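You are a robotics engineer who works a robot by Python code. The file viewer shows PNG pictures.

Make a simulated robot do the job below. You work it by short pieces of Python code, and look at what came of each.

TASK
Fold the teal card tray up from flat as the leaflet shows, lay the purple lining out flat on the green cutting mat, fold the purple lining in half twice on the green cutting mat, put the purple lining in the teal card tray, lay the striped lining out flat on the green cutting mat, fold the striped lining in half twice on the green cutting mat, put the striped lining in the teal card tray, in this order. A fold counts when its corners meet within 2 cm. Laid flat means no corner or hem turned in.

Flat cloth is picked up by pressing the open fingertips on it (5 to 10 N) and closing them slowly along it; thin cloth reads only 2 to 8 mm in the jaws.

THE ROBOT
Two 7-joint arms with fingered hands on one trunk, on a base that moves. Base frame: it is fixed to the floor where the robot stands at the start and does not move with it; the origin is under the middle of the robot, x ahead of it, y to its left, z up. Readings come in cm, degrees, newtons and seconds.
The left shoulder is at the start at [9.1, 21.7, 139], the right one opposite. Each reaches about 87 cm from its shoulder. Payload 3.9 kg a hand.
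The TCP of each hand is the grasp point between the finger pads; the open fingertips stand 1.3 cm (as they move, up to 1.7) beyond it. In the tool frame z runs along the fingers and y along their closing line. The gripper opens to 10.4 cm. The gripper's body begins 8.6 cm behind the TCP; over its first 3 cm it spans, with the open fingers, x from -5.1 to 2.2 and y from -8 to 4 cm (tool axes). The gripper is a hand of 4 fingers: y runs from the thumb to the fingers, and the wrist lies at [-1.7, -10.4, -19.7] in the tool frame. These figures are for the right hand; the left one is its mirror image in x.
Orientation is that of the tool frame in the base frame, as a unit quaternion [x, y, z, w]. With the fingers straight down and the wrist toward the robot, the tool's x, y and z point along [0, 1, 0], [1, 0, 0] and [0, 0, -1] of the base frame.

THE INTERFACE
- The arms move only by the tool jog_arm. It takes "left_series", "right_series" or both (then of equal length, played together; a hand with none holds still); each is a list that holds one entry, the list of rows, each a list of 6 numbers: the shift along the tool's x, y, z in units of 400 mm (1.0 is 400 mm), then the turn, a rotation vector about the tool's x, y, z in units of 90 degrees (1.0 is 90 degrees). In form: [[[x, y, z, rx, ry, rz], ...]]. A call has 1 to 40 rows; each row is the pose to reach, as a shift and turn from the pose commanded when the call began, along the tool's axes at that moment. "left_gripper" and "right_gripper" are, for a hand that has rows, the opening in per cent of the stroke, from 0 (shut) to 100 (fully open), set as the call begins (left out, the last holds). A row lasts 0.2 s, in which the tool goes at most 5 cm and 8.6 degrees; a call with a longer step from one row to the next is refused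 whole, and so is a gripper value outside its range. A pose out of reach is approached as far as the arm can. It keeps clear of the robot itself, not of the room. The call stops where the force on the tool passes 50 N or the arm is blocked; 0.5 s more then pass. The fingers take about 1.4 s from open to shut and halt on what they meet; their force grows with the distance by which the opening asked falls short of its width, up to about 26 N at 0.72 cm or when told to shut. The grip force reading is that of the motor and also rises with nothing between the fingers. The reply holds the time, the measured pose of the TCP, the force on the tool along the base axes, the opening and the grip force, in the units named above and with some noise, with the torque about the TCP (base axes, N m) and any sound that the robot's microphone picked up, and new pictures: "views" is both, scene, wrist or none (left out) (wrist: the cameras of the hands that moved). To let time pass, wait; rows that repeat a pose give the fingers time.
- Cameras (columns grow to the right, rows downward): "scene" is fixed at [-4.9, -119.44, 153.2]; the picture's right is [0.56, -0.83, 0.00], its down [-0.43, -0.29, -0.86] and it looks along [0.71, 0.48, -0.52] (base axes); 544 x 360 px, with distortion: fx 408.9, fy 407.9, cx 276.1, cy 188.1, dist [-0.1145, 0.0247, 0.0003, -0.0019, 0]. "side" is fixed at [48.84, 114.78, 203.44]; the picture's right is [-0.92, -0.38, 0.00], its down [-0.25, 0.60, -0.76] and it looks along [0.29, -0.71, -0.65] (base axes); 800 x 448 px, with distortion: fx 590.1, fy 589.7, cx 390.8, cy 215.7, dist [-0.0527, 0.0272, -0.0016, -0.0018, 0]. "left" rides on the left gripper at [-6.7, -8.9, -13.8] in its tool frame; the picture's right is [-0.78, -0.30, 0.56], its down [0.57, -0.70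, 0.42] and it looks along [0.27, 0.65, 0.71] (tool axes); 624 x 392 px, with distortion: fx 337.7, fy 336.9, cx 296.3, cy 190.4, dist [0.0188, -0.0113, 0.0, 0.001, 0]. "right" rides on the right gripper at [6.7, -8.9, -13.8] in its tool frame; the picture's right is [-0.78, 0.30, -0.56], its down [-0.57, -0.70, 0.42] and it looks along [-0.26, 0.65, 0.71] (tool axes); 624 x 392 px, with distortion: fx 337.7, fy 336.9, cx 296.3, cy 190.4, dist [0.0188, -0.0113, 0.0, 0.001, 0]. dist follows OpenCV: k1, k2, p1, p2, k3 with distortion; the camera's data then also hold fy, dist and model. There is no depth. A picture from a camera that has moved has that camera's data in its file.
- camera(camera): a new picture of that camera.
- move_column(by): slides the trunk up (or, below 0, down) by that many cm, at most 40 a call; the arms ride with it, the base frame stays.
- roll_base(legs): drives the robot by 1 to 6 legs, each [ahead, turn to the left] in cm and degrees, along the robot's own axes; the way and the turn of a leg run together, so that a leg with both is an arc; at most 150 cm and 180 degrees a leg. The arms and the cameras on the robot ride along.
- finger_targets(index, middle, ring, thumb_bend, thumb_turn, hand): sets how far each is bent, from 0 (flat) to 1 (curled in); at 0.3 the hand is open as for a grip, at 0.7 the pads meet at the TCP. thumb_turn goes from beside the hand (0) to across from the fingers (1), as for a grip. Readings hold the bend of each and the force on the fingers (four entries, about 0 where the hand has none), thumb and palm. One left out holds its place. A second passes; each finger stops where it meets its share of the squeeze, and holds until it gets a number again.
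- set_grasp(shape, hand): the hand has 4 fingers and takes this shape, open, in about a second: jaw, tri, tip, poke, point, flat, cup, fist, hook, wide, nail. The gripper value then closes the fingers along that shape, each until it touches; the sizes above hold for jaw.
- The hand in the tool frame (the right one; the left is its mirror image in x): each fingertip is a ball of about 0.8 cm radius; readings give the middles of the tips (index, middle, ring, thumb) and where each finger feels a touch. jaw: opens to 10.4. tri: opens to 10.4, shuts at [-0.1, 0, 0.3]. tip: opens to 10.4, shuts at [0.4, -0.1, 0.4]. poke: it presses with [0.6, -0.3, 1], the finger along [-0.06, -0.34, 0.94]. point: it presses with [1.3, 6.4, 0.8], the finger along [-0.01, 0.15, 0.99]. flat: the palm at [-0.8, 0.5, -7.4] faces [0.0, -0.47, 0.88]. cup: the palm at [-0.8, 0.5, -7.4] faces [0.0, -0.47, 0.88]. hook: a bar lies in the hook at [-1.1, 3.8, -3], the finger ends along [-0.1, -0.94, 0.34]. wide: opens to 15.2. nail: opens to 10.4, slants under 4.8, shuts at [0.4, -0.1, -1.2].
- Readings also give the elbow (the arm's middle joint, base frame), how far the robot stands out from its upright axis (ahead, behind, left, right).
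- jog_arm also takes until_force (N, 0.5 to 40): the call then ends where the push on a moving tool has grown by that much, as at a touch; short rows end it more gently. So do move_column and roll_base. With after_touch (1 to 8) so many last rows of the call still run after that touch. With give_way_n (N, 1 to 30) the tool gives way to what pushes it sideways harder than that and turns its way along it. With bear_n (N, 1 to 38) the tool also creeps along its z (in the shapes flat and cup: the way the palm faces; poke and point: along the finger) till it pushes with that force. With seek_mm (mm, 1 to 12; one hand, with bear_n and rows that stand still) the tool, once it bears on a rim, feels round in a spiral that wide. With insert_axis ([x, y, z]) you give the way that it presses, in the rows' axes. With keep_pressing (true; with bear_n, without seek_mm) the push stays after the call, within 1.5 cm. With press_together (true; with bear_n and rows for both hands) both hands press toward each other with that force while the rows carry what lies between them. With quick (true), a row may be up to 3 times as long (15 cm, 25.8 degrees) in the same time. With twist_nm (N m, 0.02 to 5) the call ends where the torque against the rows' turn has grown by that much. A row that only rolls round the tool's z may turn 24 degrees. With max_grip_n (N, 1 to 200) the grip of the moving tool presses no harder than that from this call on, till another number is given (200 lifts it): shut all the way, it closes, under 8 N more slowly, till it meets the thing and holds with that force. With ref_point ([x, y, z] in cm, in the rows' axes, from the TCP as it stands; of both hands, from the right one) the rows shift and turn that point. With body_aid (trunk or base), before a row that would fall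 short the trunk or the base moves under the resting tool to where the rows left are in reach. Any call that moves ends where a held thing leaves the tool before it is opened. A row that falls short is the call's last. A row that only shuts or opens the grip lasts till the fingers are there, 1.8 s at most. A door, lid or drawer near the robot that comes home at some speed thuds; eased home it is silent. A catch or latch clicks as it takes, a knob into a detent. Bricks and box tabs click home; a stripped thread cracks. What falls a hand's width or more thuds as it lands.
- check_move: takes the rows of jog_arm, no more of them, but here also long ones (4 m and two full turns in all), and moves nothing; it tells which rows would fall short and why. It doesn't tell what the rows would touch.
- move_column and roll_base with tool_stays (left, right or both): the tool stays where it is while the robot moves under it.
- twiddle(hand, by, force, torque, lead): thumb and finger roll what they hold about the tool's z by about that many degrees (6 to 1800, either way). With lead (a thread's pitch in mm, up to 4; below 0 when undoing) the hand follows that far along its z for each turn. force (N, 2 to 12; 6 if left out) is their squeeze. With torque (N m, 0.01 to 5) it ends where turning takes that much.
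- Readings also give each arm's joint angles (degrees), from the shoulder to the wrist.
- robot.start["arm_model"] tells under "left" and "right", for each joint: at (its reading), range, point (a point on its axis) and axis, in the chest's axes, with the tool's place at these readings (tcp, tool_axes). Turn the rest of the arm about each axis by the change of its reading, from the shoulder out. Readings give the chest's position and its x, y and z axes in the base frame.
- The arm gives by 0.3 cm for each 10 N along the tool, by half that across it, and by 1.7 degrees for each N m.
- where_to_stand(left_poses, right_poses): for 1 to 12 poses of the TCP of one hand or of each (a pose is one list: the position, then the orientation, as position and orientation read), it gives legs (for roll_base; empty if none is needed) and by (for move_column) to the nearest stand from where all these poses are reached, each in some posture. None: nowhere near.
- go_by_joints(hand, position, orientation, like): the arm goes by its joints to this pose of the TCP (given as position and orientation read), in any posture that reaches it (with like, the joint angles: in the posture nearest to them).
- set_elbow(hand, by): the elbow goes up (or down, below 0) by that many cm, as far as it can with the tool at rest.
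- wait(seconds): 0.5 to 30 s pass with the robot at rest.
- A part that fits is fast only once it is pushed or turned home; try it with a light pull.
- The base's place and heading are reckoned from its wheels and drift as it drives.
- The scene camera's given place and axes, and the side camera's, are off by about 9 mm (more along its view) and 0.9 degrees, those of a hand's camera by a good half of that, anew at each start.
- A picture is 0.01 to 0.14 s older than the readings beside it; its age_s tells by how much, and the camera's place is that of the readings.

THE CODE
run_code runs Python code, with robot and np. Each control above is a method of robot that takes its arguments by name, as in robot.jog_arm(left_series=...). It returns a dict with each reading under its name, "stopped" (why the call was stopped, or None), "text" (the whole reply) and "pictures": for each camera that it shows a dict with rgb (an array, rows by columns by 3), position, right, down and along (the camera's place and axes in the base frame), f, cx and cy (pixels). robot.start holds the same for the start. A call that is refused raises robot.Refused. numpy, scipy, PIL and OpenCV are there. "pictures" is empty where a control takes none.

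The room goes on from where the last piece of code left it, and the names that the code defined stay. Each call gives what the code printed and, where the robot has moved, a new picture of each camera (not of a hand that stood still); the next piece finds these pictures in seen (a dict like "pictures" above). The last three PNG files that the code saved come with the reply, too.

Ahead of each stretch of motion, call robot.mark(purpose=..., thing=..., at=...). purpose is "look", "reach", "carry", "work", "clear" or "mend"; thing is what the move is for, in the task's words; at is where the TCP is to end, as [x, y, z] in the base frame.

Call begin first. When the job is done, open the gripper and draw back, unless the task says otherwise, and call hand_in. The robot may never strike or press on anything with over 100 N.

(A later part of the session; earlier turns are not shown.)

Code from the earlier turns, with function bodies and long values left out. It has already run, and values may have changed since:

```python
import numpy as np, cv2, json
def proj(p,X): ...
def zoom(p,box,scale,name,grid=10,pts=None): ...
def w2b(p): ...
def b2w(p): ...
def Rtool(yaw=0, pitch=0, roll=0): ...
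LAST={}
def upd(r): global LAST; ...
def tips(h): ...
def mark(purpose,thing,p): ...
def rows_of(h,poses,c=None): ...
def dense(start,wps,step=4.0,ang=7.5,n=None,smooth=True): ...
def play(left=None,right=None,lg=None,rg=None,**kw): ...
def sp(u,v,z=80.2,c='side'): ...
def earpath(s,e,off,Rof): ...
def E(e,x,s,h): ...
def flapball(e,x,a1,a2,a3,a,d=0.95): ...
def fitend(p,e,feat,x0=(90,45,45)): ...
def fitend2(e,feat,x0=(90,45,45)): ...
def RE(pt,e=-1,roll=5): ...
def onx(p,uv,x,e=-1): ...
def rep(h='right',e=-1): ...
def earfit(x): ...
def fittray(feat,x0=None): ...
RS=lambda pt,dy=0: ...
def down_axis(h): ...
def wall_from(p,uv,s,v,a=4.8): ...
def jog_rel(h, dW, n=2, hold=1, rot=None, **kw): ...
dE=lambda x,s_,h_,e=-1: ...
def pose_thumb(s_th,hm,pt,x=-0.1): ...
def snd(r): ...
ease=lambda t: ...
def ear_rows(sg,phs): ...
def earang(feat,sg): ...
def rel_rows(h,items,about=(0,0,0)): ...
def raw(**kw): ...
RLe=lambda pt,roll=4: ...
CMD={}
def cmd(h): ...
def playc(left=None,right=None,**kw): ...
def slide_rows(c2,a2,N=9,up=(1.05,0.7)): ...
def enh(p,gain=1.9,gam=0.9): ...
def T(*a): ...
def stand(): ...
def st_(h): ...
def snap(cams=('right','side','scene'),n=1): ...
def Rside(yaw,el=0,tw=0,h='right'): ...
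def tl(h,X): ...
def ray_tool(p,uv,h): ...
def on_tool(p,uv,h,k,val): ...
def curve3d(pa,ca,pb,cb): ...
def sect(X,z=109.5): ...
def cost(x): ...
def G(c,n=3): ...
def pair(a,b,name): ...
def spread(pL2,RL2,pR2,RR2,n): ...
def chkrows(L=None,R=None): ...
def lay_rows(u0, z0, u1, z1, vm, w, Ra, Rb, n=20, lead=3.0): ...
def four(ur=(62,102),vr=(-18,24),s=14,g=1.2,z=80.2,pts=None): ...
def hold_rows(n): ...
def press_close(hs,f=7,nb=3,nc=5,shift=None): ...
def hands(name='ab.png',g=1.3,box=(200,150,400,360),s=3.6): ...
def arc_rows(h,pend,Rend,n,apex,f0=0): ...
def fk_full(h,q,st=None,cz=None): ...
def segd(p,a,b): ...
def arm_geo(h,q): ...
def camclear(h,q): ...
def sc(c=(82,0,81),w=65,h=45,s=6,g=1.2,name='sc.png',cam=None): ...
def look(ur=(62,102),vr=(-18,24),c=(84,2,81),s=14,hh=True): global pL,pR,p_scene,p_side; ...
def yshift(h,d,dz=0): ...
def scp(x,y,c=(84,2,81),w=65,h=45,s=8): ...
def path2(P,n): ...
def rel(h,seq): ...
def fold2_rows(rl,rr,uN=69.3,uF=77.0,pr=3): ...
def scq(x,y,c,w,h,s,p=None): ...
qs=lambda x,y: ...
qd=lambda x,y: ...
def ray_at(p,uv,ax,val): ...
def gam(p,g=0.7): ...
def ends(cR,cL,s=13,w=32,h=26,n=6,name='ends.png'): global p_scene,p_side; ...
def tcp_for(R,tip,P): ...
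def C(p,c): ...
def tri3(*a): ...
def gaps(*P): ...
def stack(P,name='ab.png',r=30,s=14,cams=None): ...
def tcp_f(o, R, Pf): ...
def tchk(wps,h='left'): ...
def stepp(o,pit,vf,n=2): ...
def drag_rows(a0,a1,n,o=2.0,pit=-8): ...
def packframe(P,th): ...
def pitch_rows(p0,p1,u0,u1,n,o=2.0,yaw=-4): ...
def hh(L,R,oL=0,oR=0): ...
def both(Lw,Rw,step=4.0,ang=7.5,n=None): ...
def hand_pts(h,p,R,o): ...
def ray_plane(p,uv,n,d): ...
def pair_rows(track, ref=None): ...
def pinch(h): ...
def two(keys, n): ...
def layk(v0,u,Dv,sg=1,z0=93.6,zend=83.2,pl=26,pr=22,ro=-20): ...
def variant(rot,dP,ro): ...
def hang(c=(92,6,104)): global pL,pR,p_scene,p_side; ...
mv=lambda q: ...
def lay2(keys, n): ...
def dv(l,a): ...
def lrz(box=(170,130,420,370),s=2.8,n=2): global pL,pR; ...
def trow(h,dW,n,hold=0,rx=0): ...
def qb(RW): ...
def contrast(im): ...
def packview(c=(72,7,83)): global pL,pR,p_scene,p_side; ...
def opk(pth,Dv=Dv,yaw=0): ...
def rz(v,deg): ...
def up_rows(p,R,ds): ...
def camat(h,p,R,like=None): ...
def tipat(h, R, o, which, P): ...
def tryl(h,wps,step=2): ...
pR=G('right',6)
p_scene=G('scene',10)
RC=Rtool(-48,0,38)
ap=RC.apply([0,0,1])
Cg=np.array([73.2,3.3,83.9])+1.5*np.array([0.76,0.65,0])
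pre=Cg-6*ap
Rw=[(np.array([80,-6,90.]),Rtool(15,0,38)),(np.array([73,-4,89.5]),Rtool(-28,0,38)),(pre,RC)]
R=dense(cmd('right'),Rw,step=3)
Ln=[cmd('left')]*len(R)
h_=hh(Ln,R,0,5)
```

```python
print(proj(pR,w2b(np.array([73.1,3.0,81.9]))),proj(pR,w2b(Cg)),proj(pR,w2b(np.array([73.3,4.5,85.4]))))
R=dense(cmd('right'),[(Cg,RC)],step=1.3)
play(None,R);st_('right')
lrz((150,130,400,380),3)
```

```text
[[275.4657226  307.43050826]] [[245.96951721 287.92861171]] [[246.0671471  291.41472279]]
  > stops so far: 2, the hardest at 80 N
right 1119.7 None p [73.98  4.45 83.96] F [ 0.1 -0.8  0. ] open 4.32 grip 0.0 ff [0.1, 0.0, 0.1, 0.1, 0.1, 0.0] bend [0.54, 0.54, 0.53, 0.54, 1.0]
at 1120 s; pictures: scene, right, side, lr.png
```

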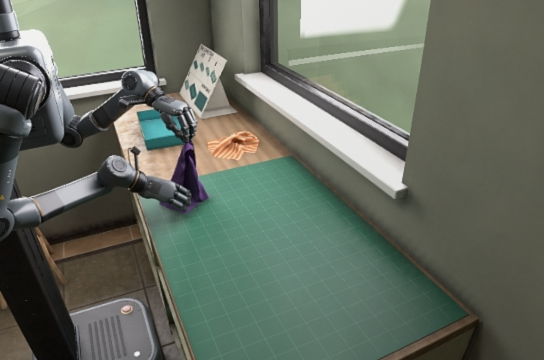

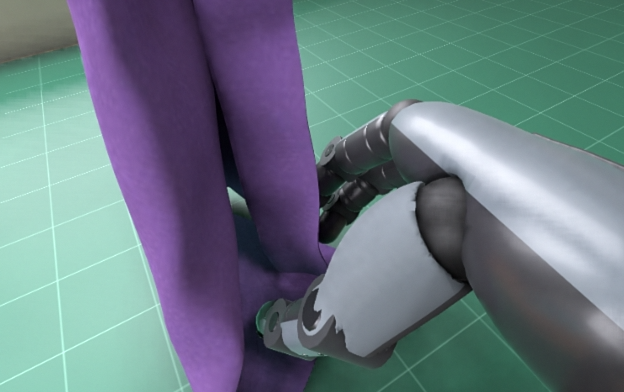

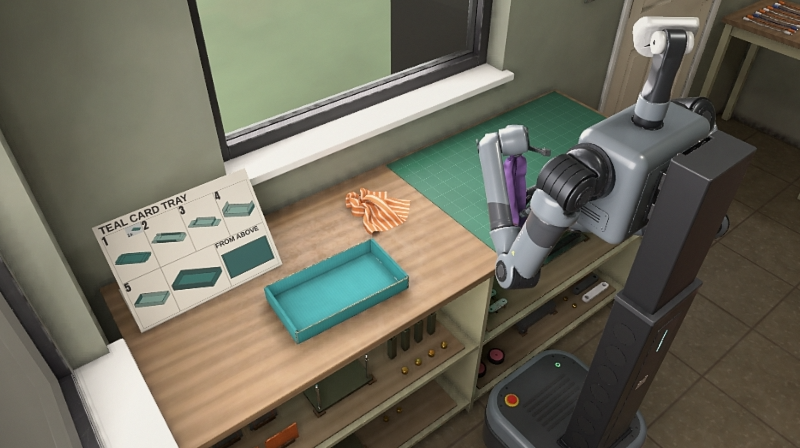

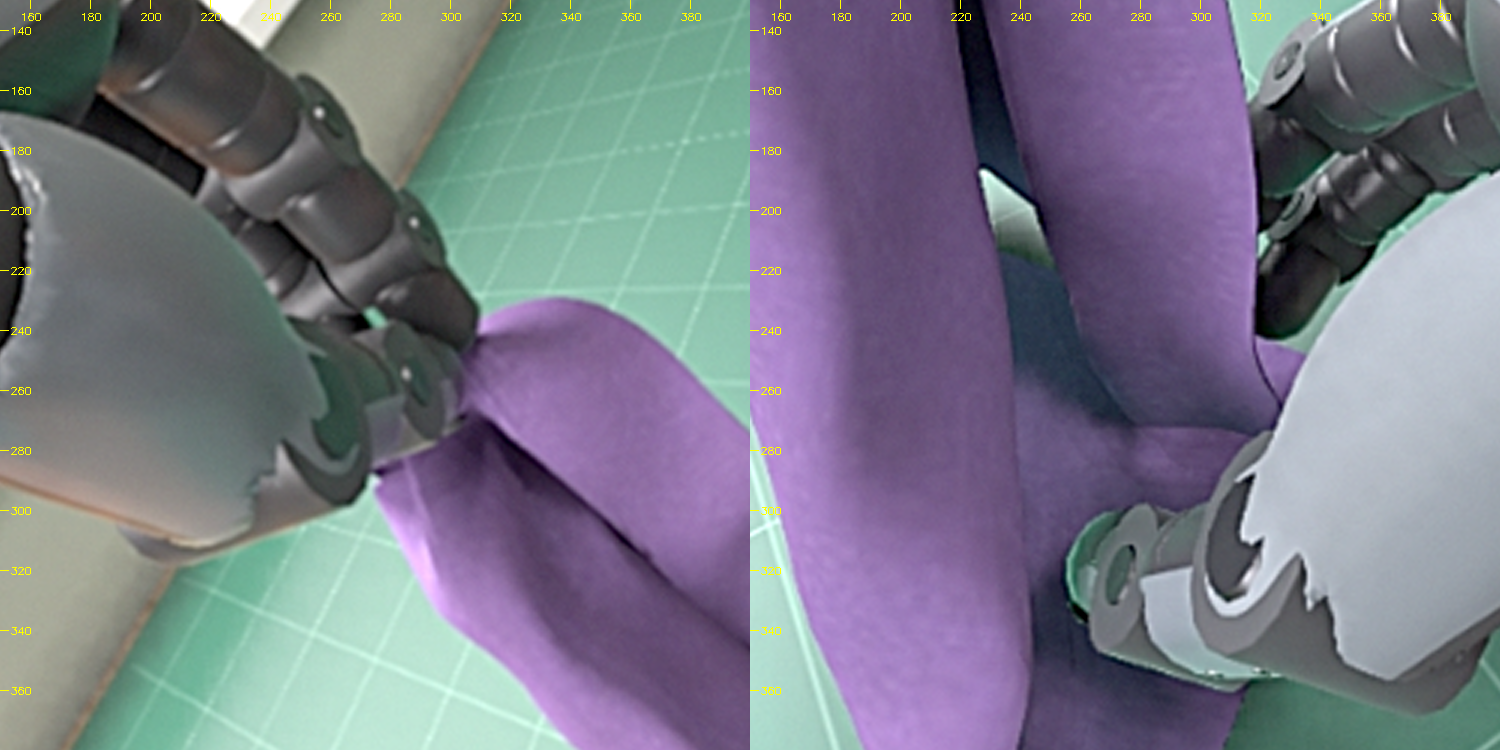

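```python
raw(right_series=hold_rows(5),right_gripper=0.);st_('right')
def hangpath(u,yl,pl,rl,yr,pr,rr,z=108,vc=3,half=9.6):
    Lw=[(np.array([77,8,105.]),Rtool(-48,18,-5)),(np.array([u,vc+half,z]),Rtool(yl,pl,rl))]
    Rw=[(np.array([73,-3,91.]),Rtool(-35,5,32)),(np.array([u+1,vc-half-1,100.]),Rtool(-18,pr,22)),(np.array([u,vc-half,z]),Rtool(yr,pr,rr))]
    return both(Lw,Rw,step=2.2)
for args in [(68,-35,10,-10,-5,10,10),(68,-45,10,-15,-5,10,10),(70,-40,15,-15,-5,15,10),(66,-50,5,-15,-5,5,10)]:
    L,R=hangpath(*args)
    t=robot.check_move(left_series=[rows_of('left',L)],right_series=[rows_of('right',R)])['text']
    d=[np.linalg.norm(a[0]-b[0]) for a,b in zip(L,R)]
    print(args,len(L),[l[:130] for l in t.split('\n') if 'short' in l],min(hh(L,R)),np.round(max(d),1))
```

```text
> stops so far: 2, the hardest at 80 N
right 1122.4 None p [73.96  4.44 84.  ] F [-0.1  0.8  1.1] open 0.0 grip 26.2 ff [0.1, 0.1, 0.0, 0.0, 0.0, 0.0] bend [0.68, 0.71, 0.72, 0.7, 1.0]
(68, -35, 10, -10, -5, 10, 10) 14 ['left hand would fall short: row 12, 13, 14 (row 12: joint 4, 7 at its end (1 is at the shoulder); short by 1.2 cm and 1.0 degrees;', 'right hand would fall short: row 8, 9, 10, 11, 12, 13, 14 (row 8: joint 4 at its end (1 is at the shoulder); short by 1.8 cm and 3'] (7.0, 38, 39) 19.8
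(68, -45, 10, -15, -5, 10, 10) 14 ['right hand would fall short: row 8, 9, 10, 11, 12, 13, 14 (row 8: joint 4 at its end (1 is at the shoulder); short by 1.8 cm and 3'] (7.0, 38, 39) 19.8
(70, -40, 15, -15, -5, 15, 10) 14 ['right hand would fall short: row 8, 9, 10, 11, 12, 13, 14 (row 8: joint 4 at its end (1 is at the shoulder); short by 0.8 cm and 1'] (6.9, 38, 39) 19.6
(66, -50, 5, -15, -5, 5, 10) 14 ['right hand would fall short: row 7, 8, 9, 10, 11, 12, 13, 14 (row 7: joint 4 at its end (1 is at the shoulder); short by 0.5 cm an'] (7.1, 38, 39) 19.9
at 1123 s; pictures: scene, right, side
```

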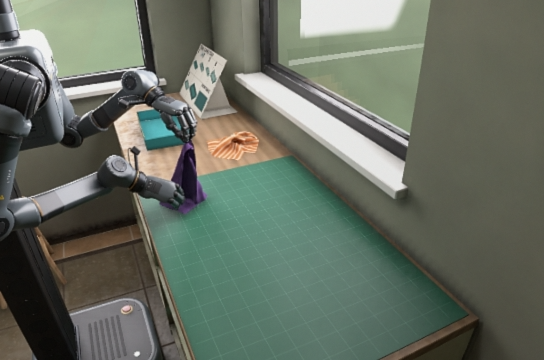

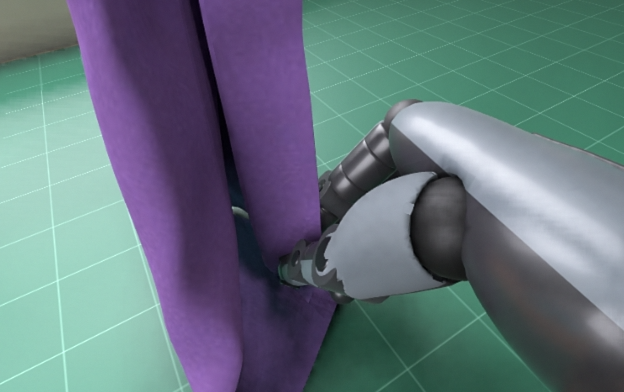

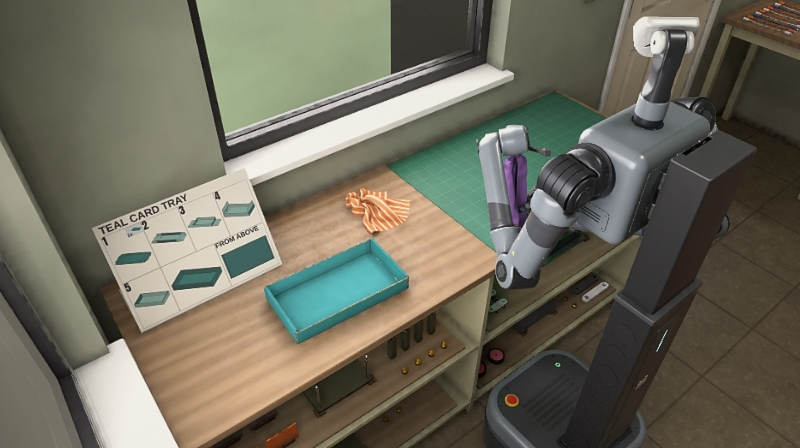

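```python
def tst(L,R):
    t=robot.check_move(left_series=[rows_of('left',L)],right_series=[rows_of('right',R)])['text']
    d=[np.linalg.norm(a[0]-b[0]) for a,b in zip(L,R)]
    print(len(L),[l[:110] for l in t.split('\n') if 'short' in l],min(hh(L,R)),np.round(max(d),1))
for args in [(69,-45,0,-15,-5,-20,10),(69,-45,10,-15,-5,-25,10),(70,-40,-10,-20,-5,-20,10),(69,-50,-10,-10,0,-25,15)]:
    L,R=hangpath(*args);print(args,end=' ');tst(L,R)
```

```text
(69, -45, 0, -15, -5, -20, 10) 14 ['right hand would fall short: row 7, 8, 9, 10, 11, 12, 13, 14 (row 7: joint 4 at its end (1 is at the shoulder)'] (6.9, 38, 39) 19.7
(69, -45, 10, -15, -5, -25, 10) 14 ['right hand would fall short: row 7, 8, 9, 10, 11, 12, 13, 14 (row 7: joint 4 at its end (1 is at the shoulder)'] (6.9, 38, 39) 19.7
(70, -40, -10, -20, -5, -20, 10) 14 ['left hand would fall short: row 13, 14 (row 13: joint 6, 7 at its end (1 is at the shoulder); short by 0.9 cm ', 'right hand would fall short: row 7, 8, 9, 10, 11, 12, 13, 14 (row 7: joint 4 at its end (1 is at the shoulder)'] (6.9, 38, 39) 19.7
(69, -50, -10, -10, 0, -25, 15) 14 ['left hand would fall short: row 13, 14 (row 13: joint 6, 7 at its end (1 is at the shoulder); short by 0.7 cm ', 'right hand would fall short: row 7, 8, 9, 10, 11, 12, 13, 14 (row 7: joint 4 at its end (1 is at the shoulder)'] (6.9, 38, 39) 19.7
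at 1123 s; pictures: scene, side
```

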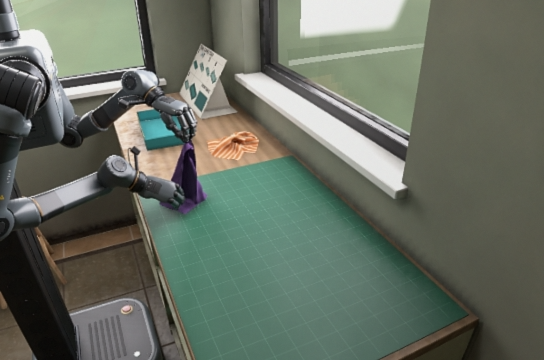

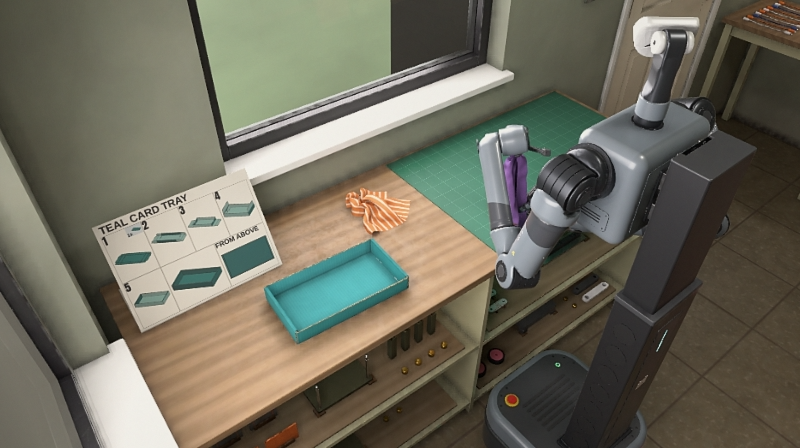

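```python
def hangpath(u,yl,pl,rl,yr,pr,rr,z=108,vc=3,half=9.6):
    Lw=[(np.array([78,8,105.]),Rtool(-48,18,-5)),(np.array([u,vc+half,z]),Rtool(yl,pl,rl))]
    Rw=[(np.array([76,-3,91.]),Rtool(-30,0,32)),(np.array([u+1,vc-half-1,100.]),Rtool(-14,pr,22)),(np.array([u,vc-half,z]),Rtool(yr,pr,rr))]
    return both(Lw,Rw,step=2.2)
for args in [(73,-42,8,-12,0,-15,10),(75,-40,8,-12,0,-10,10),(77,-40,8,-12,0,-5,10),(72,-42,8,-12,10,-25,20)]:
    L,R=hangpath(*args);print(args,end=' ');tst(L,R)
```

```text
(73, -42, 8, -12, 0, -15, 10) 14 ['right hand would fall short: row 12, 13, 14 (row 12: joint 4, 6 at its end (1 is at the shoulder); short by 1.'] (6.7, 38, 39) 19.5
(75, -40, 8, -12, 0, -10, 10) 14 ['right hand would fall short: row 13, 14 (row 13: joint 4, 6 at its end (1 is at the shoulder); short by 1.4 cm'] (6.6, 38, 39) 19.4
(77, -40, 8, -12, 0, -5, 10) 14 ['right hand would fall short: row 14 (row 14: joint 4, 6 at its end (1 is at the shoulder); short by 1.0 cm and'] (6.6, 38, 39) 19.3
(72, -42, 8, -12, 10, -25, 20) 14 ['right hand would fall short: row 13, 14 (row 13: joint 4, 6 at its end (1 is at the shoulder); short by 2.2 cm'] (6.8, 38, 39) 19.6
at 1123 s; pictures: scene, side
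```

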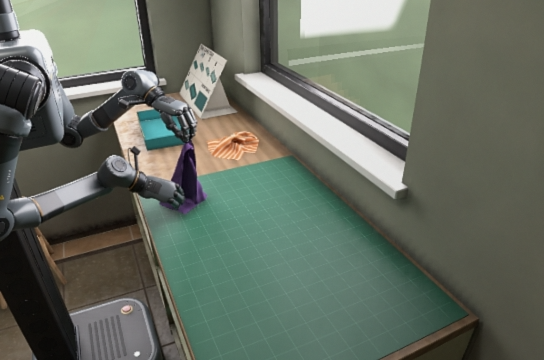

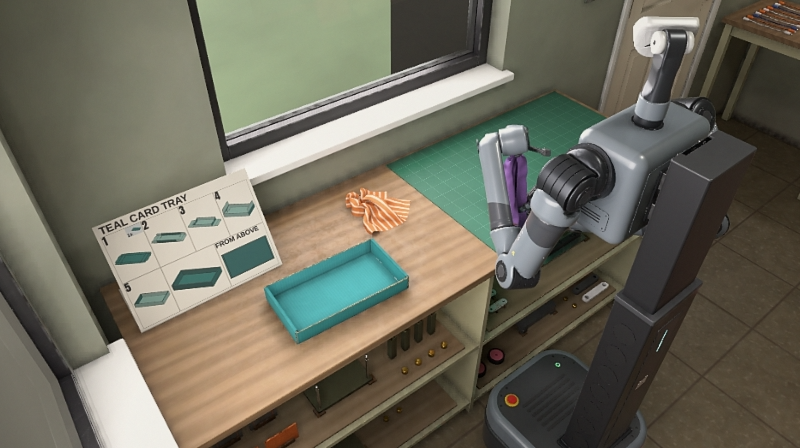

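```python
u=74.5;vc=3;half=9.6;z=101
Lw=[(np.array([78,8,103.]),Rtool(-48,18,-5)),(np.array([u,vc+half,z]),Rtool(-40,8,-12))]
Rw=[(np.array([76,-2,90.]),Rtool(-30,0,32)),(np.array([u+1,vc-half,96.]),Rtool(-12,-5,20)),(np.array([u,vc-half,z]),Rtool(0,-8,10))]
L,R=both(Lw,Rw,step=1.6);tst(L,R);assert chkrows(L,R)
mark('mend','purple lining',L[-1][0])
play(L,R);st_('left');st_('right')
mark('mend','purple lining',L[-1][0]+[0,0,8])
upd(robot.move_column(by=8));CMD['left']=CMD['right']=None;st_('left');st_('right')
hang((74,3,95))
```

```text
14 [] (6.5, 38, 39) 19.2
  > stops so far: 2, the hardest at 80 N
left 1126.3 None p [ 74.44  12.76 100.96] F [-0.2 -0.7  0.2] open 0.04 grip 26.1 ff [0.0, 0.1, 0.1, 0.0, 0.1, 0.1] bend [0.69, 0.7, 0.71, 0.73, 1.0]
right 1126.3 None p [ 74.62  -6.74 100.88] F [0.3 0.7 0.1] open 0.0 grip 25.9 ff [0.0, 0.1, 0.2, 0.1, 0.1, 0.0] bend [0.69, 0.71, 0.72, 0.7, 1.0]
left 1128.1 None p [ 74.46  12.75 109.03] F [ 0.5 -0.9  0.5] open 0.04 grip 26.1 ff [0.1, 0.0, 0.0, 0.0, 0.1, 0.1] bend [0.69, 0.7, 0.71, 0.73, 1.0]
right 1128.1 None p [ 74.6   -6.75 108.97] F [-1.   1.6 -0.7] open 0.0 grip 25.6 ff [0.0, 0.1, 0.0, 0.0, 0.1, 0.0] bend [0.69, 0.71, 0.72, 0.7, 1.0]
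at 1130 s; pictures: scene, right, left, side, sd.png, a.png, lr.png
```

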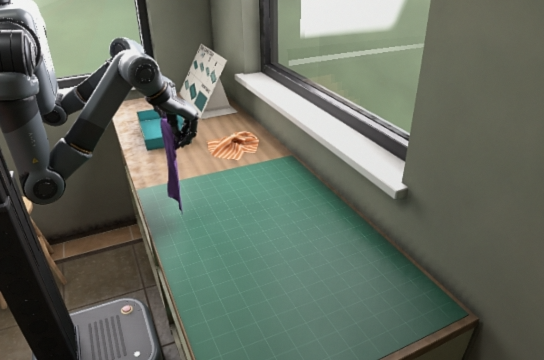

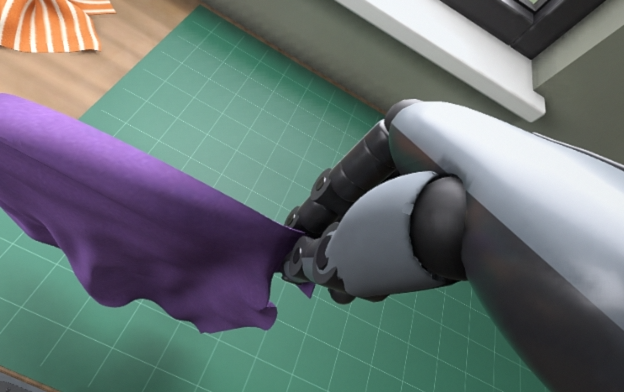

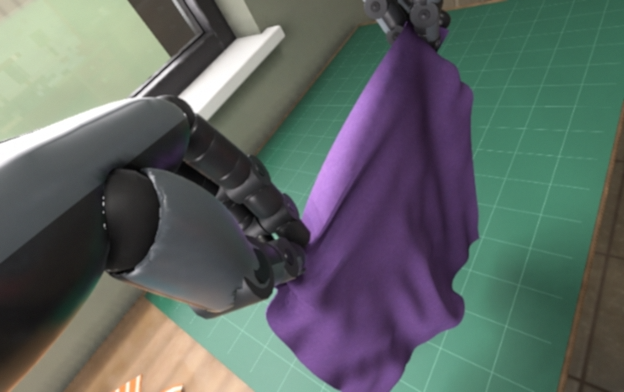

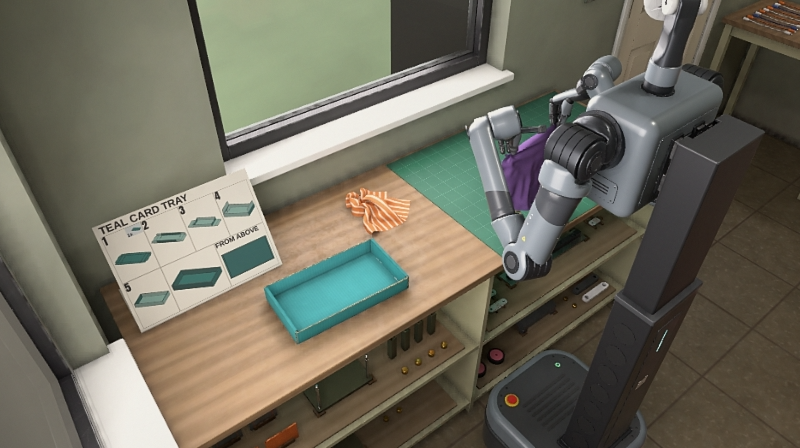

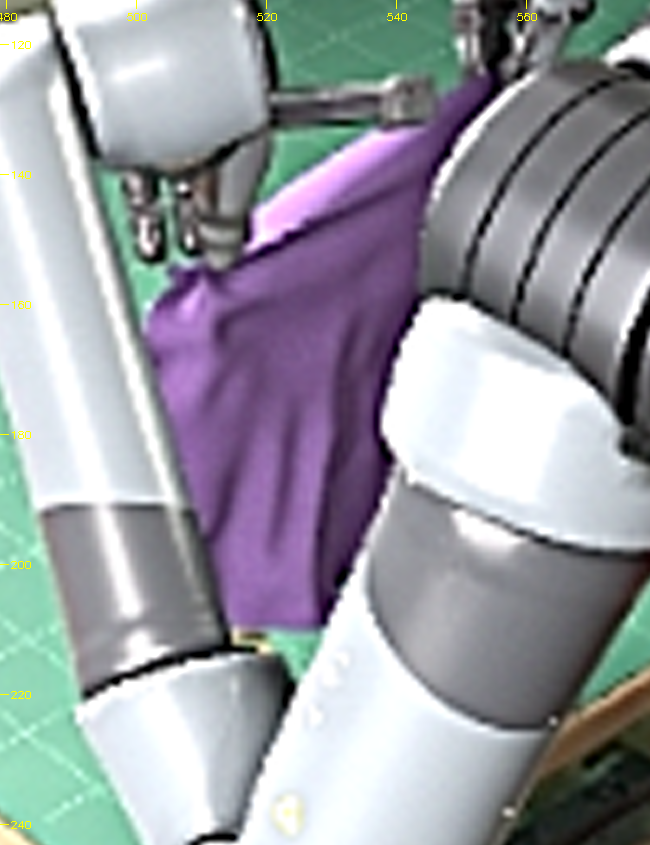

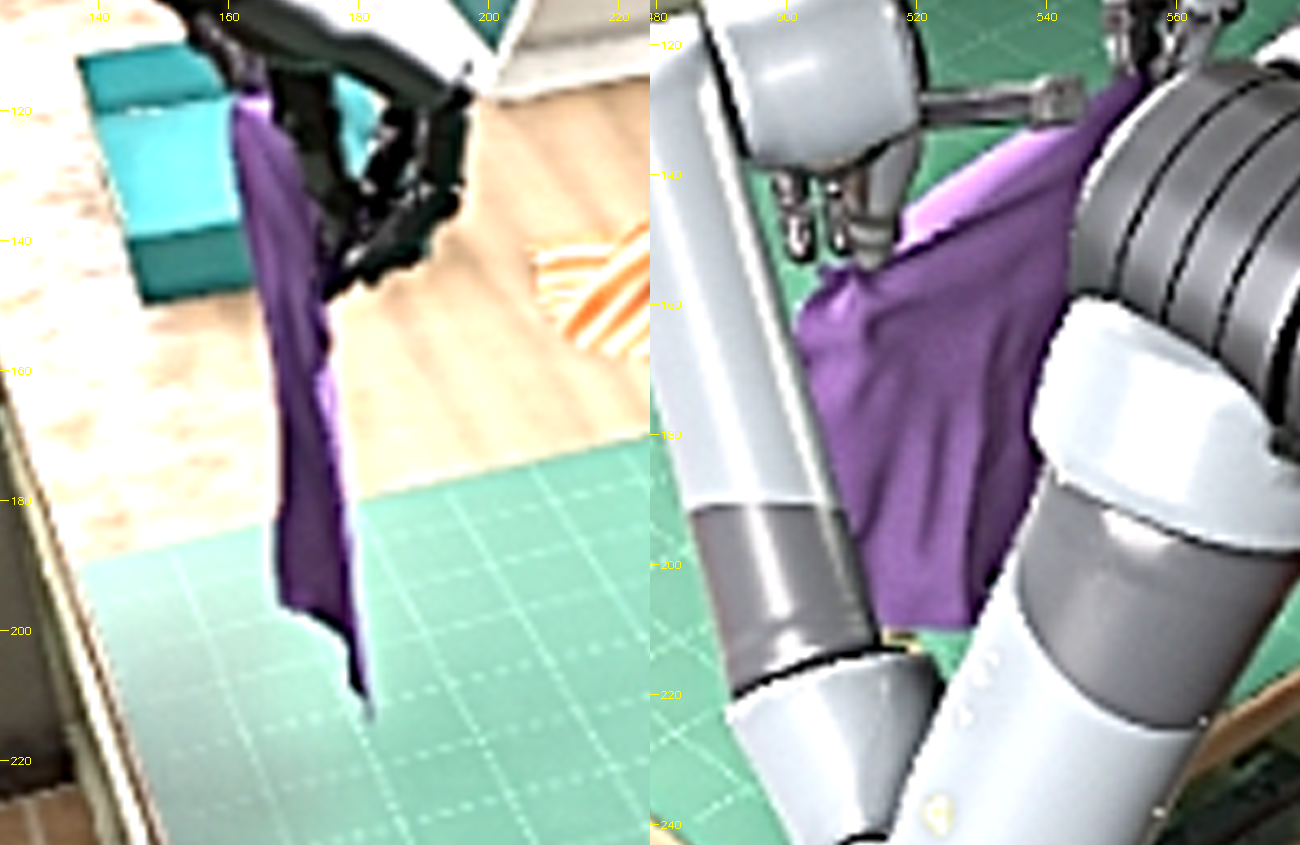

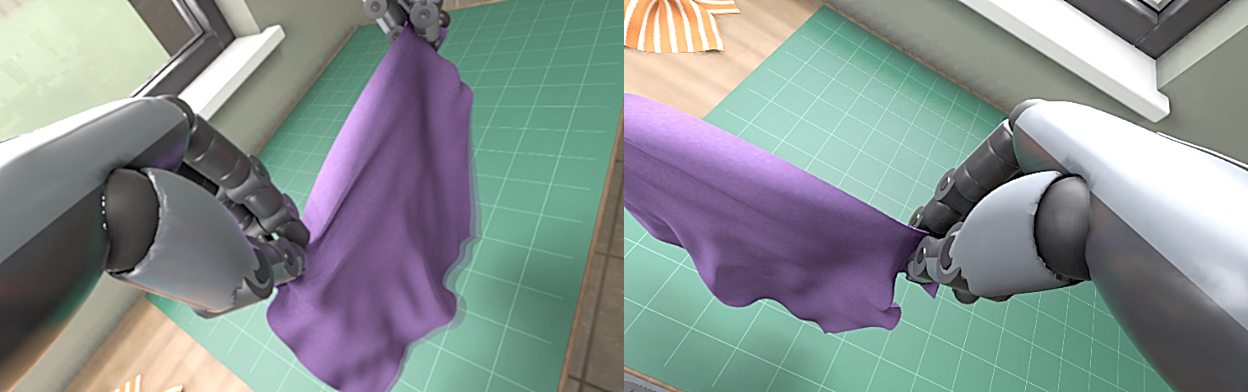

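```python
Dh=np.array([0,19.6,0])
def K(u,z,pl,pr,yl=-40,yr=0,D=Dh,vc=3,rl=-12,rr=8): return ((u,vc,z),D,Rtool(yl,pl,rl),Rtool(yr,pr,rr))
keys=[K(70.5,107.6,6,-12),K(70.0,106.2,6,-12),K(73,103.2,4,-12),K(80,97.5,0,-12),K(89,89,-6,-12,rl=-8,rr=5),K(93.5,85.5,-6,-10,rl=-4,rr=2),K(95,83.6,-3,-5,rl=-2,rr=0)]
L,R=lay2(keys,30);tst(L,R)
```

```text
30 ["right hand would fall short: row 2, 3, 4, 5, 6 (row 2: the arm would meet the robot's body; short by 1.2 cm an"] (7.3, 38, 39) 19.6
at 1130 s; pictures: scene, side
```

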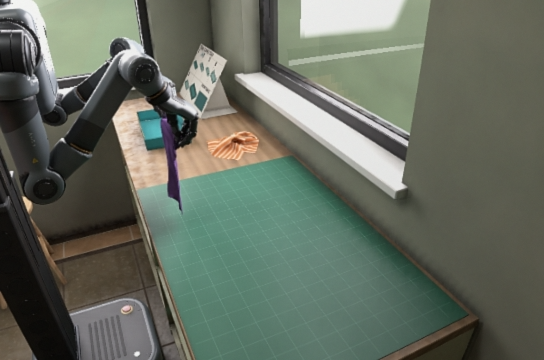

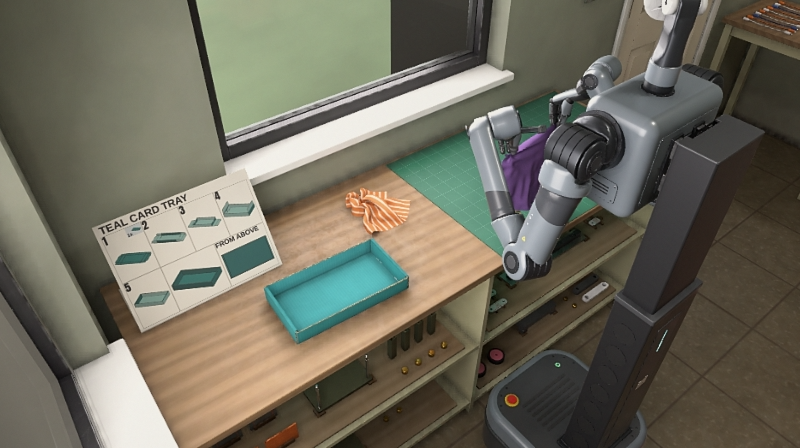

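```python
keys=[K(74.8,106.8,7,-9),K(77,104.3,6,-10),K(81,102,4,-11),K(86,100,2,-12)]
L,R=lay2(keys,11);tst(L,R);assert chkrows(L,R)
mark('carry','purple lining',[99,12.8,83.5])
play(L,R)
upd(robot.move_column(by=-8));CMD['left']=CMD['right']=None
keys=[K(93,88.5,-4,-12,rl=-8,rr=5),K(97.5,85.3,-4,-10,rl=-4,rr=2),K(99.2,83.6,-2,-5,rl=-2,rr=0)]
L,R=lay2(keys,11);tst(L,R);assert chkrows(L,R)
play(L,R);st_('left');st_('right')
look((68,106),(-16,22),(88,3,82),13)
```

```text
11 [] (12.6, 38, 38) 19.6
  > stops so far: 2, the hardest at 80 N
11 [] (7.5, 38, 39) 19.6
  > stops so far: 2, the hardest at 80 N
left 1137.6 None p [99.23 12.79 83.65] F [-0.3 -2.6  1.2] open 0.02 grip 25.9 ff [0.0, 0.0, 0.0, 0.0, 0.0, 0.0] bend [0.69, 0.7, 0.71, 0.73, 1.0]
right 1137.6 None p [99.07 -6.65 83.53] F [-0.4  2.9 -0.6] open 0.0 grip 26.4 ff [0.0, 0.0, 0.0, 0.0, 0.0, 0.0] bend [0.69, 0.71, 0.72, 0.7, 1.0]
at 1138 s; pictures: scene, right, left, side, four.png, sc.png
```

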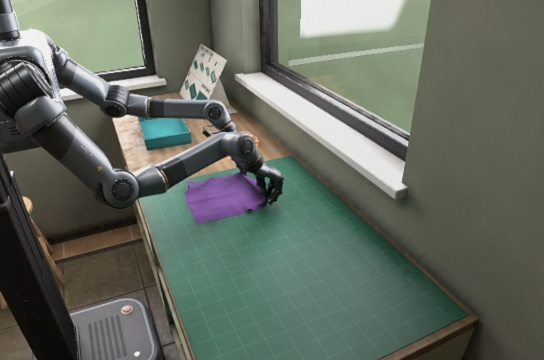

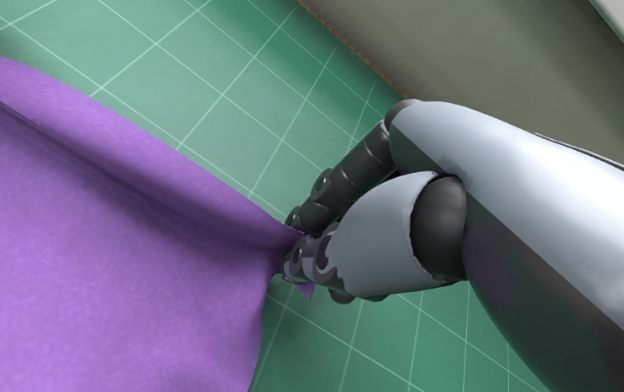

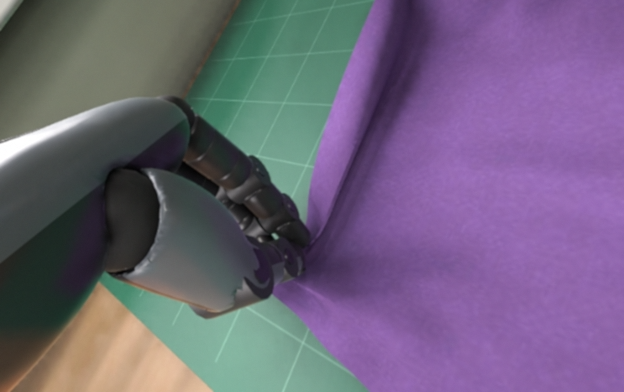

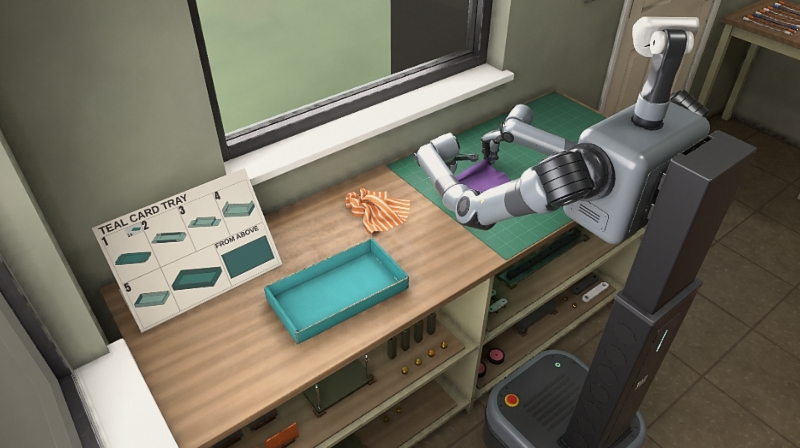

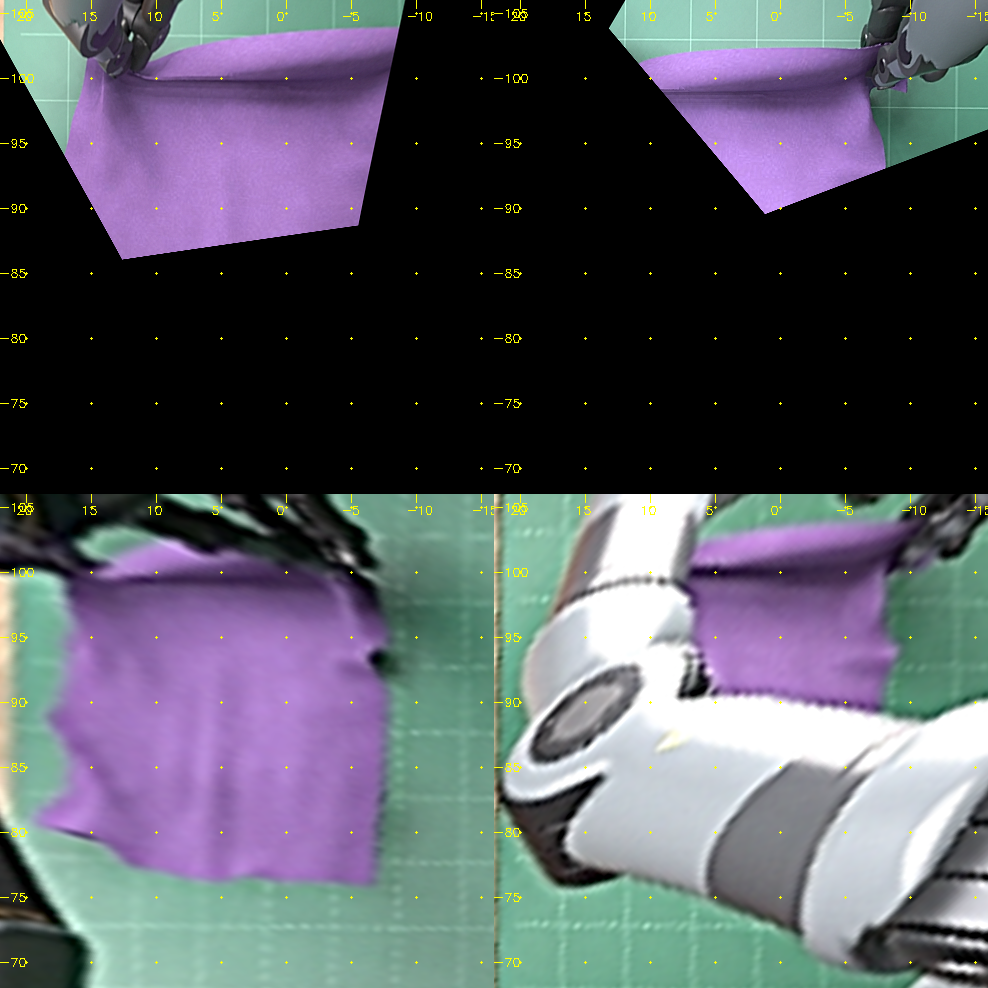

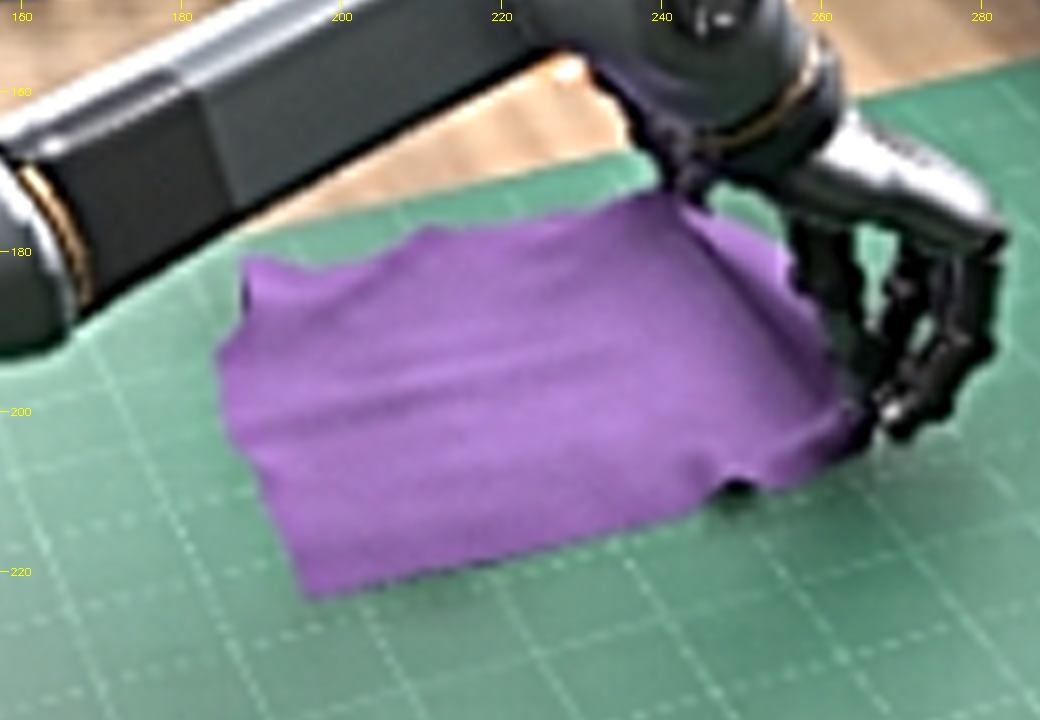

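```python
(a,Ra),(b,Rb)=cmd('left'),cmd('right')
Ra2=Rtool(-38,0,0);Rb2=Rtool(0,-1,0)
a1=np.array([99.9,12.6,82.2]);b1=np.array([99.9,-6.5,82.2])
L,R=both([(a1,Ra2)],[(b1,Rb2)],step=0.7);assert chkrows(L,R)
mark('carry','purple lining',a1);play(L,R);st_('left');st_('right')
ya=Ra2.apply([0,1,0]);yb=Rb2.apply([0,1,0])
s=[0.3,0.8,1.3,1.7,1.9,2.0,2.1,2.1];zz=[0,0,0,0.1,0.6,1.6,3.2,5]
L=[(a1+ya*k*0.8+[0,0.25*k,z],Ra2) for k,z in zip(s,zz)];R=[(b1+yb*k+[0,-0.2*k,z],Rb2) for k,z in zip(s,zz)]
L+=dense(L[-1],[(np.array([97,17,93.]),Rtool(-45,5,0))],step=2.5);R+=dense(R[-1],[(np.array([98,-10,93.]),Rtool(10,5,0))],step=2.5)
n=max(len(L),len(R));L+=[L[-1]]*(n-len(L));R+=[R[-1]]*(n-len(R));assert chkrows(L,R)
mark('clear','purple lining',L[-1][0]);play(L,R,42,42)
look((70,108),(-16,22),(88,3,82),13)
```

```text
> stops so far: 2, the hardest at 80 N
left 1138.6 None p [99.74 12.52 82.31] F [-0.3 -0.3  1.8] open 0.02 grip 25.7 ff [0.1, 0.1, 0.0, 0.0, 0.0, 0.0] bend [0.69, 0.7, 0.71, 0.73, 1.0]
right 1138.6 None p [100.07  -6.49  82.4 ] F [0.3 1.1 1.7] open 0.0 grip 25.7 ff [0.0, 0.0, 0.0, 0.1, 0.0, 0.0] bend [0.69, 0.71, 0.72, 0.7, 1.0]
  > stops so far: 2, the hardest at 80 N
at 1142 s; pictures: scene, right, left, side, four.png, sc.png
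```

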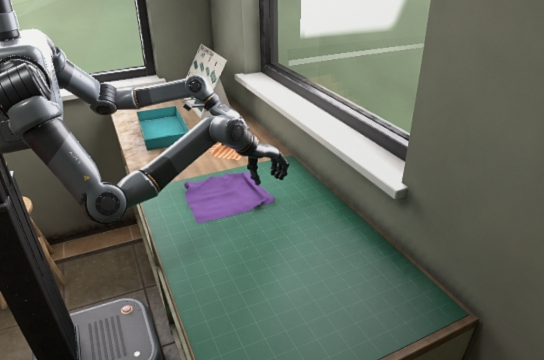

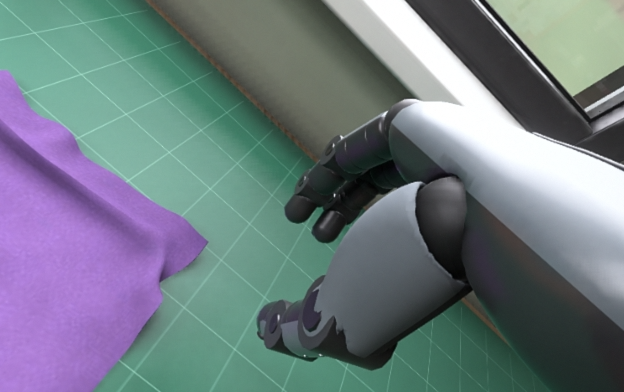

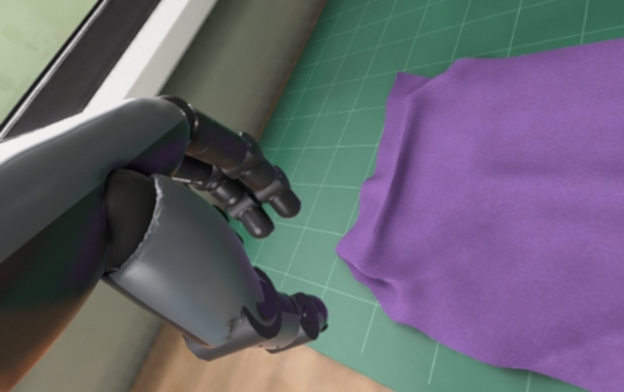

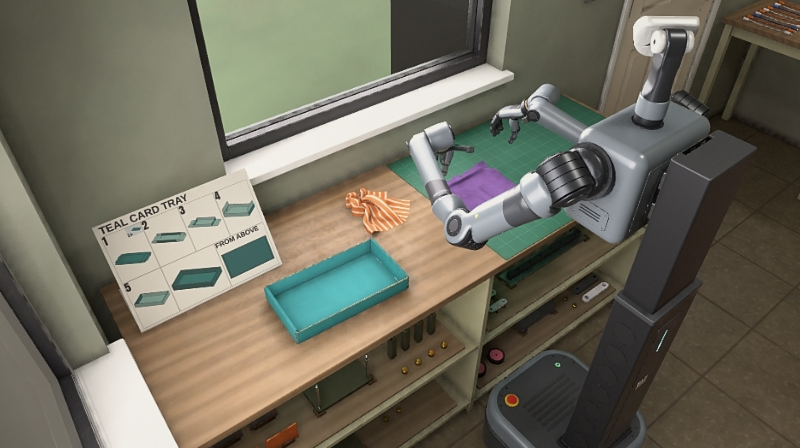

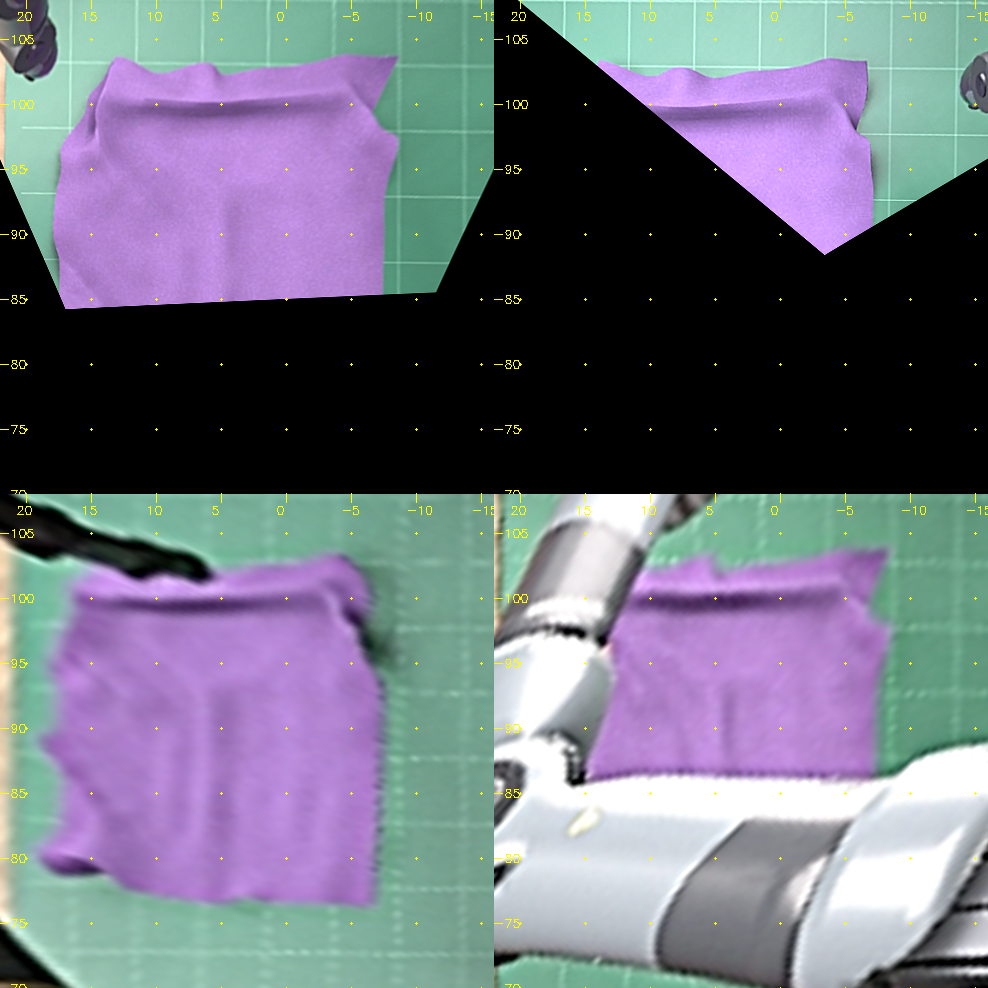

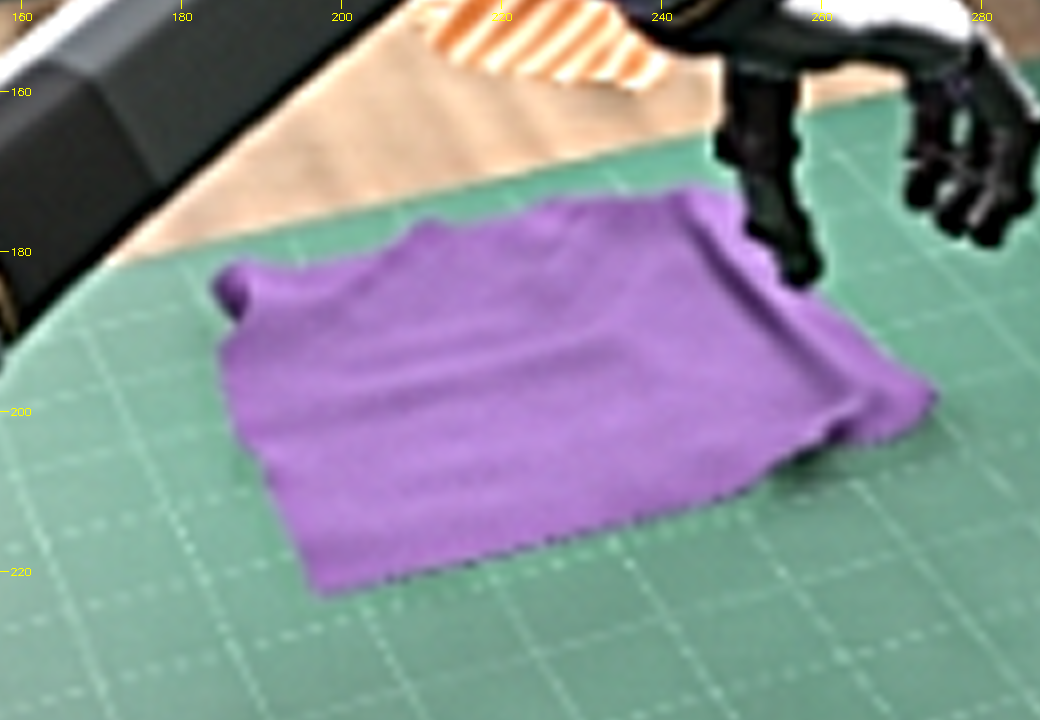

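```python
print(LAST['left_joint angles'],LAST['right_joint angles'])
RLs=Rtool(-8,3,-5);RRs=Rtool(8,3,5)
R=dense(cmd('right'),[(np.array([84,-14,93.]),RRs)],step=3);assert chkrows(None,R)
mark('reach','purple lining',[81.8,-4.3,81.8]);play(None,R,None,8)
mark('reach','purple lining',[83,12.5,81.8])
r=upd(robot.go_by_joints(hand='left',position=[float(x) for x in w2b(np.array([80,20,95.]))],orientation=qb(RLs),like=[10,30,-20,100,20,-70,-30]));CMD['left']=None
print(r['text'][:300]);print(LAST['left_joint angles'],LAST['right_joint angles']);st_('left')
look((70,108),(-16,22),(88,3,82),13)
```

```text
[31.2, 24.3, -19.9, 78.3, -129.9, 60.9, 154.1] [16.4, 21.3, -14.3, 99.1, 16.9, -66.8, 12.4]
  > stops so far: 2, the hardest at 80 N
time_s: 1147.9
left_position: [79.25, -22.86, 94.94]
left_orientation: [0.898, 0.437, -0.026, 0.043]
left_contact_force: [0.2, -0.5, 0.1]
left_wrist_torque: [-0.01, 0.04, 0.0]
left_opening: 4.39
left_grip_force: 0.1
left_shape: jaw
left_bend: [0.53, 0.53, 0.53, 0.53, 1.0]
left_finger forces: [0.0, 0
[-7.3, 7.5, -33.6, 129.1, -10.1, -80.6, 25.1] [-7.3, 24.4, -6.6, 125.1, 22.8, -72.4, 11.5]
left 1147.9 None p [80.03 19.97 94.94] F [ 0.4 -0.3  0.1] open 4.39 grip 0.1 ff [0.0, 0.0, 0.0, 0.0, 0.0, 0.0] bend [0.53, 0.53, 0.53, 0.53, 1.0]
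at 1148 s; pictures: scene, right, left, side, four.png, sc.png
```

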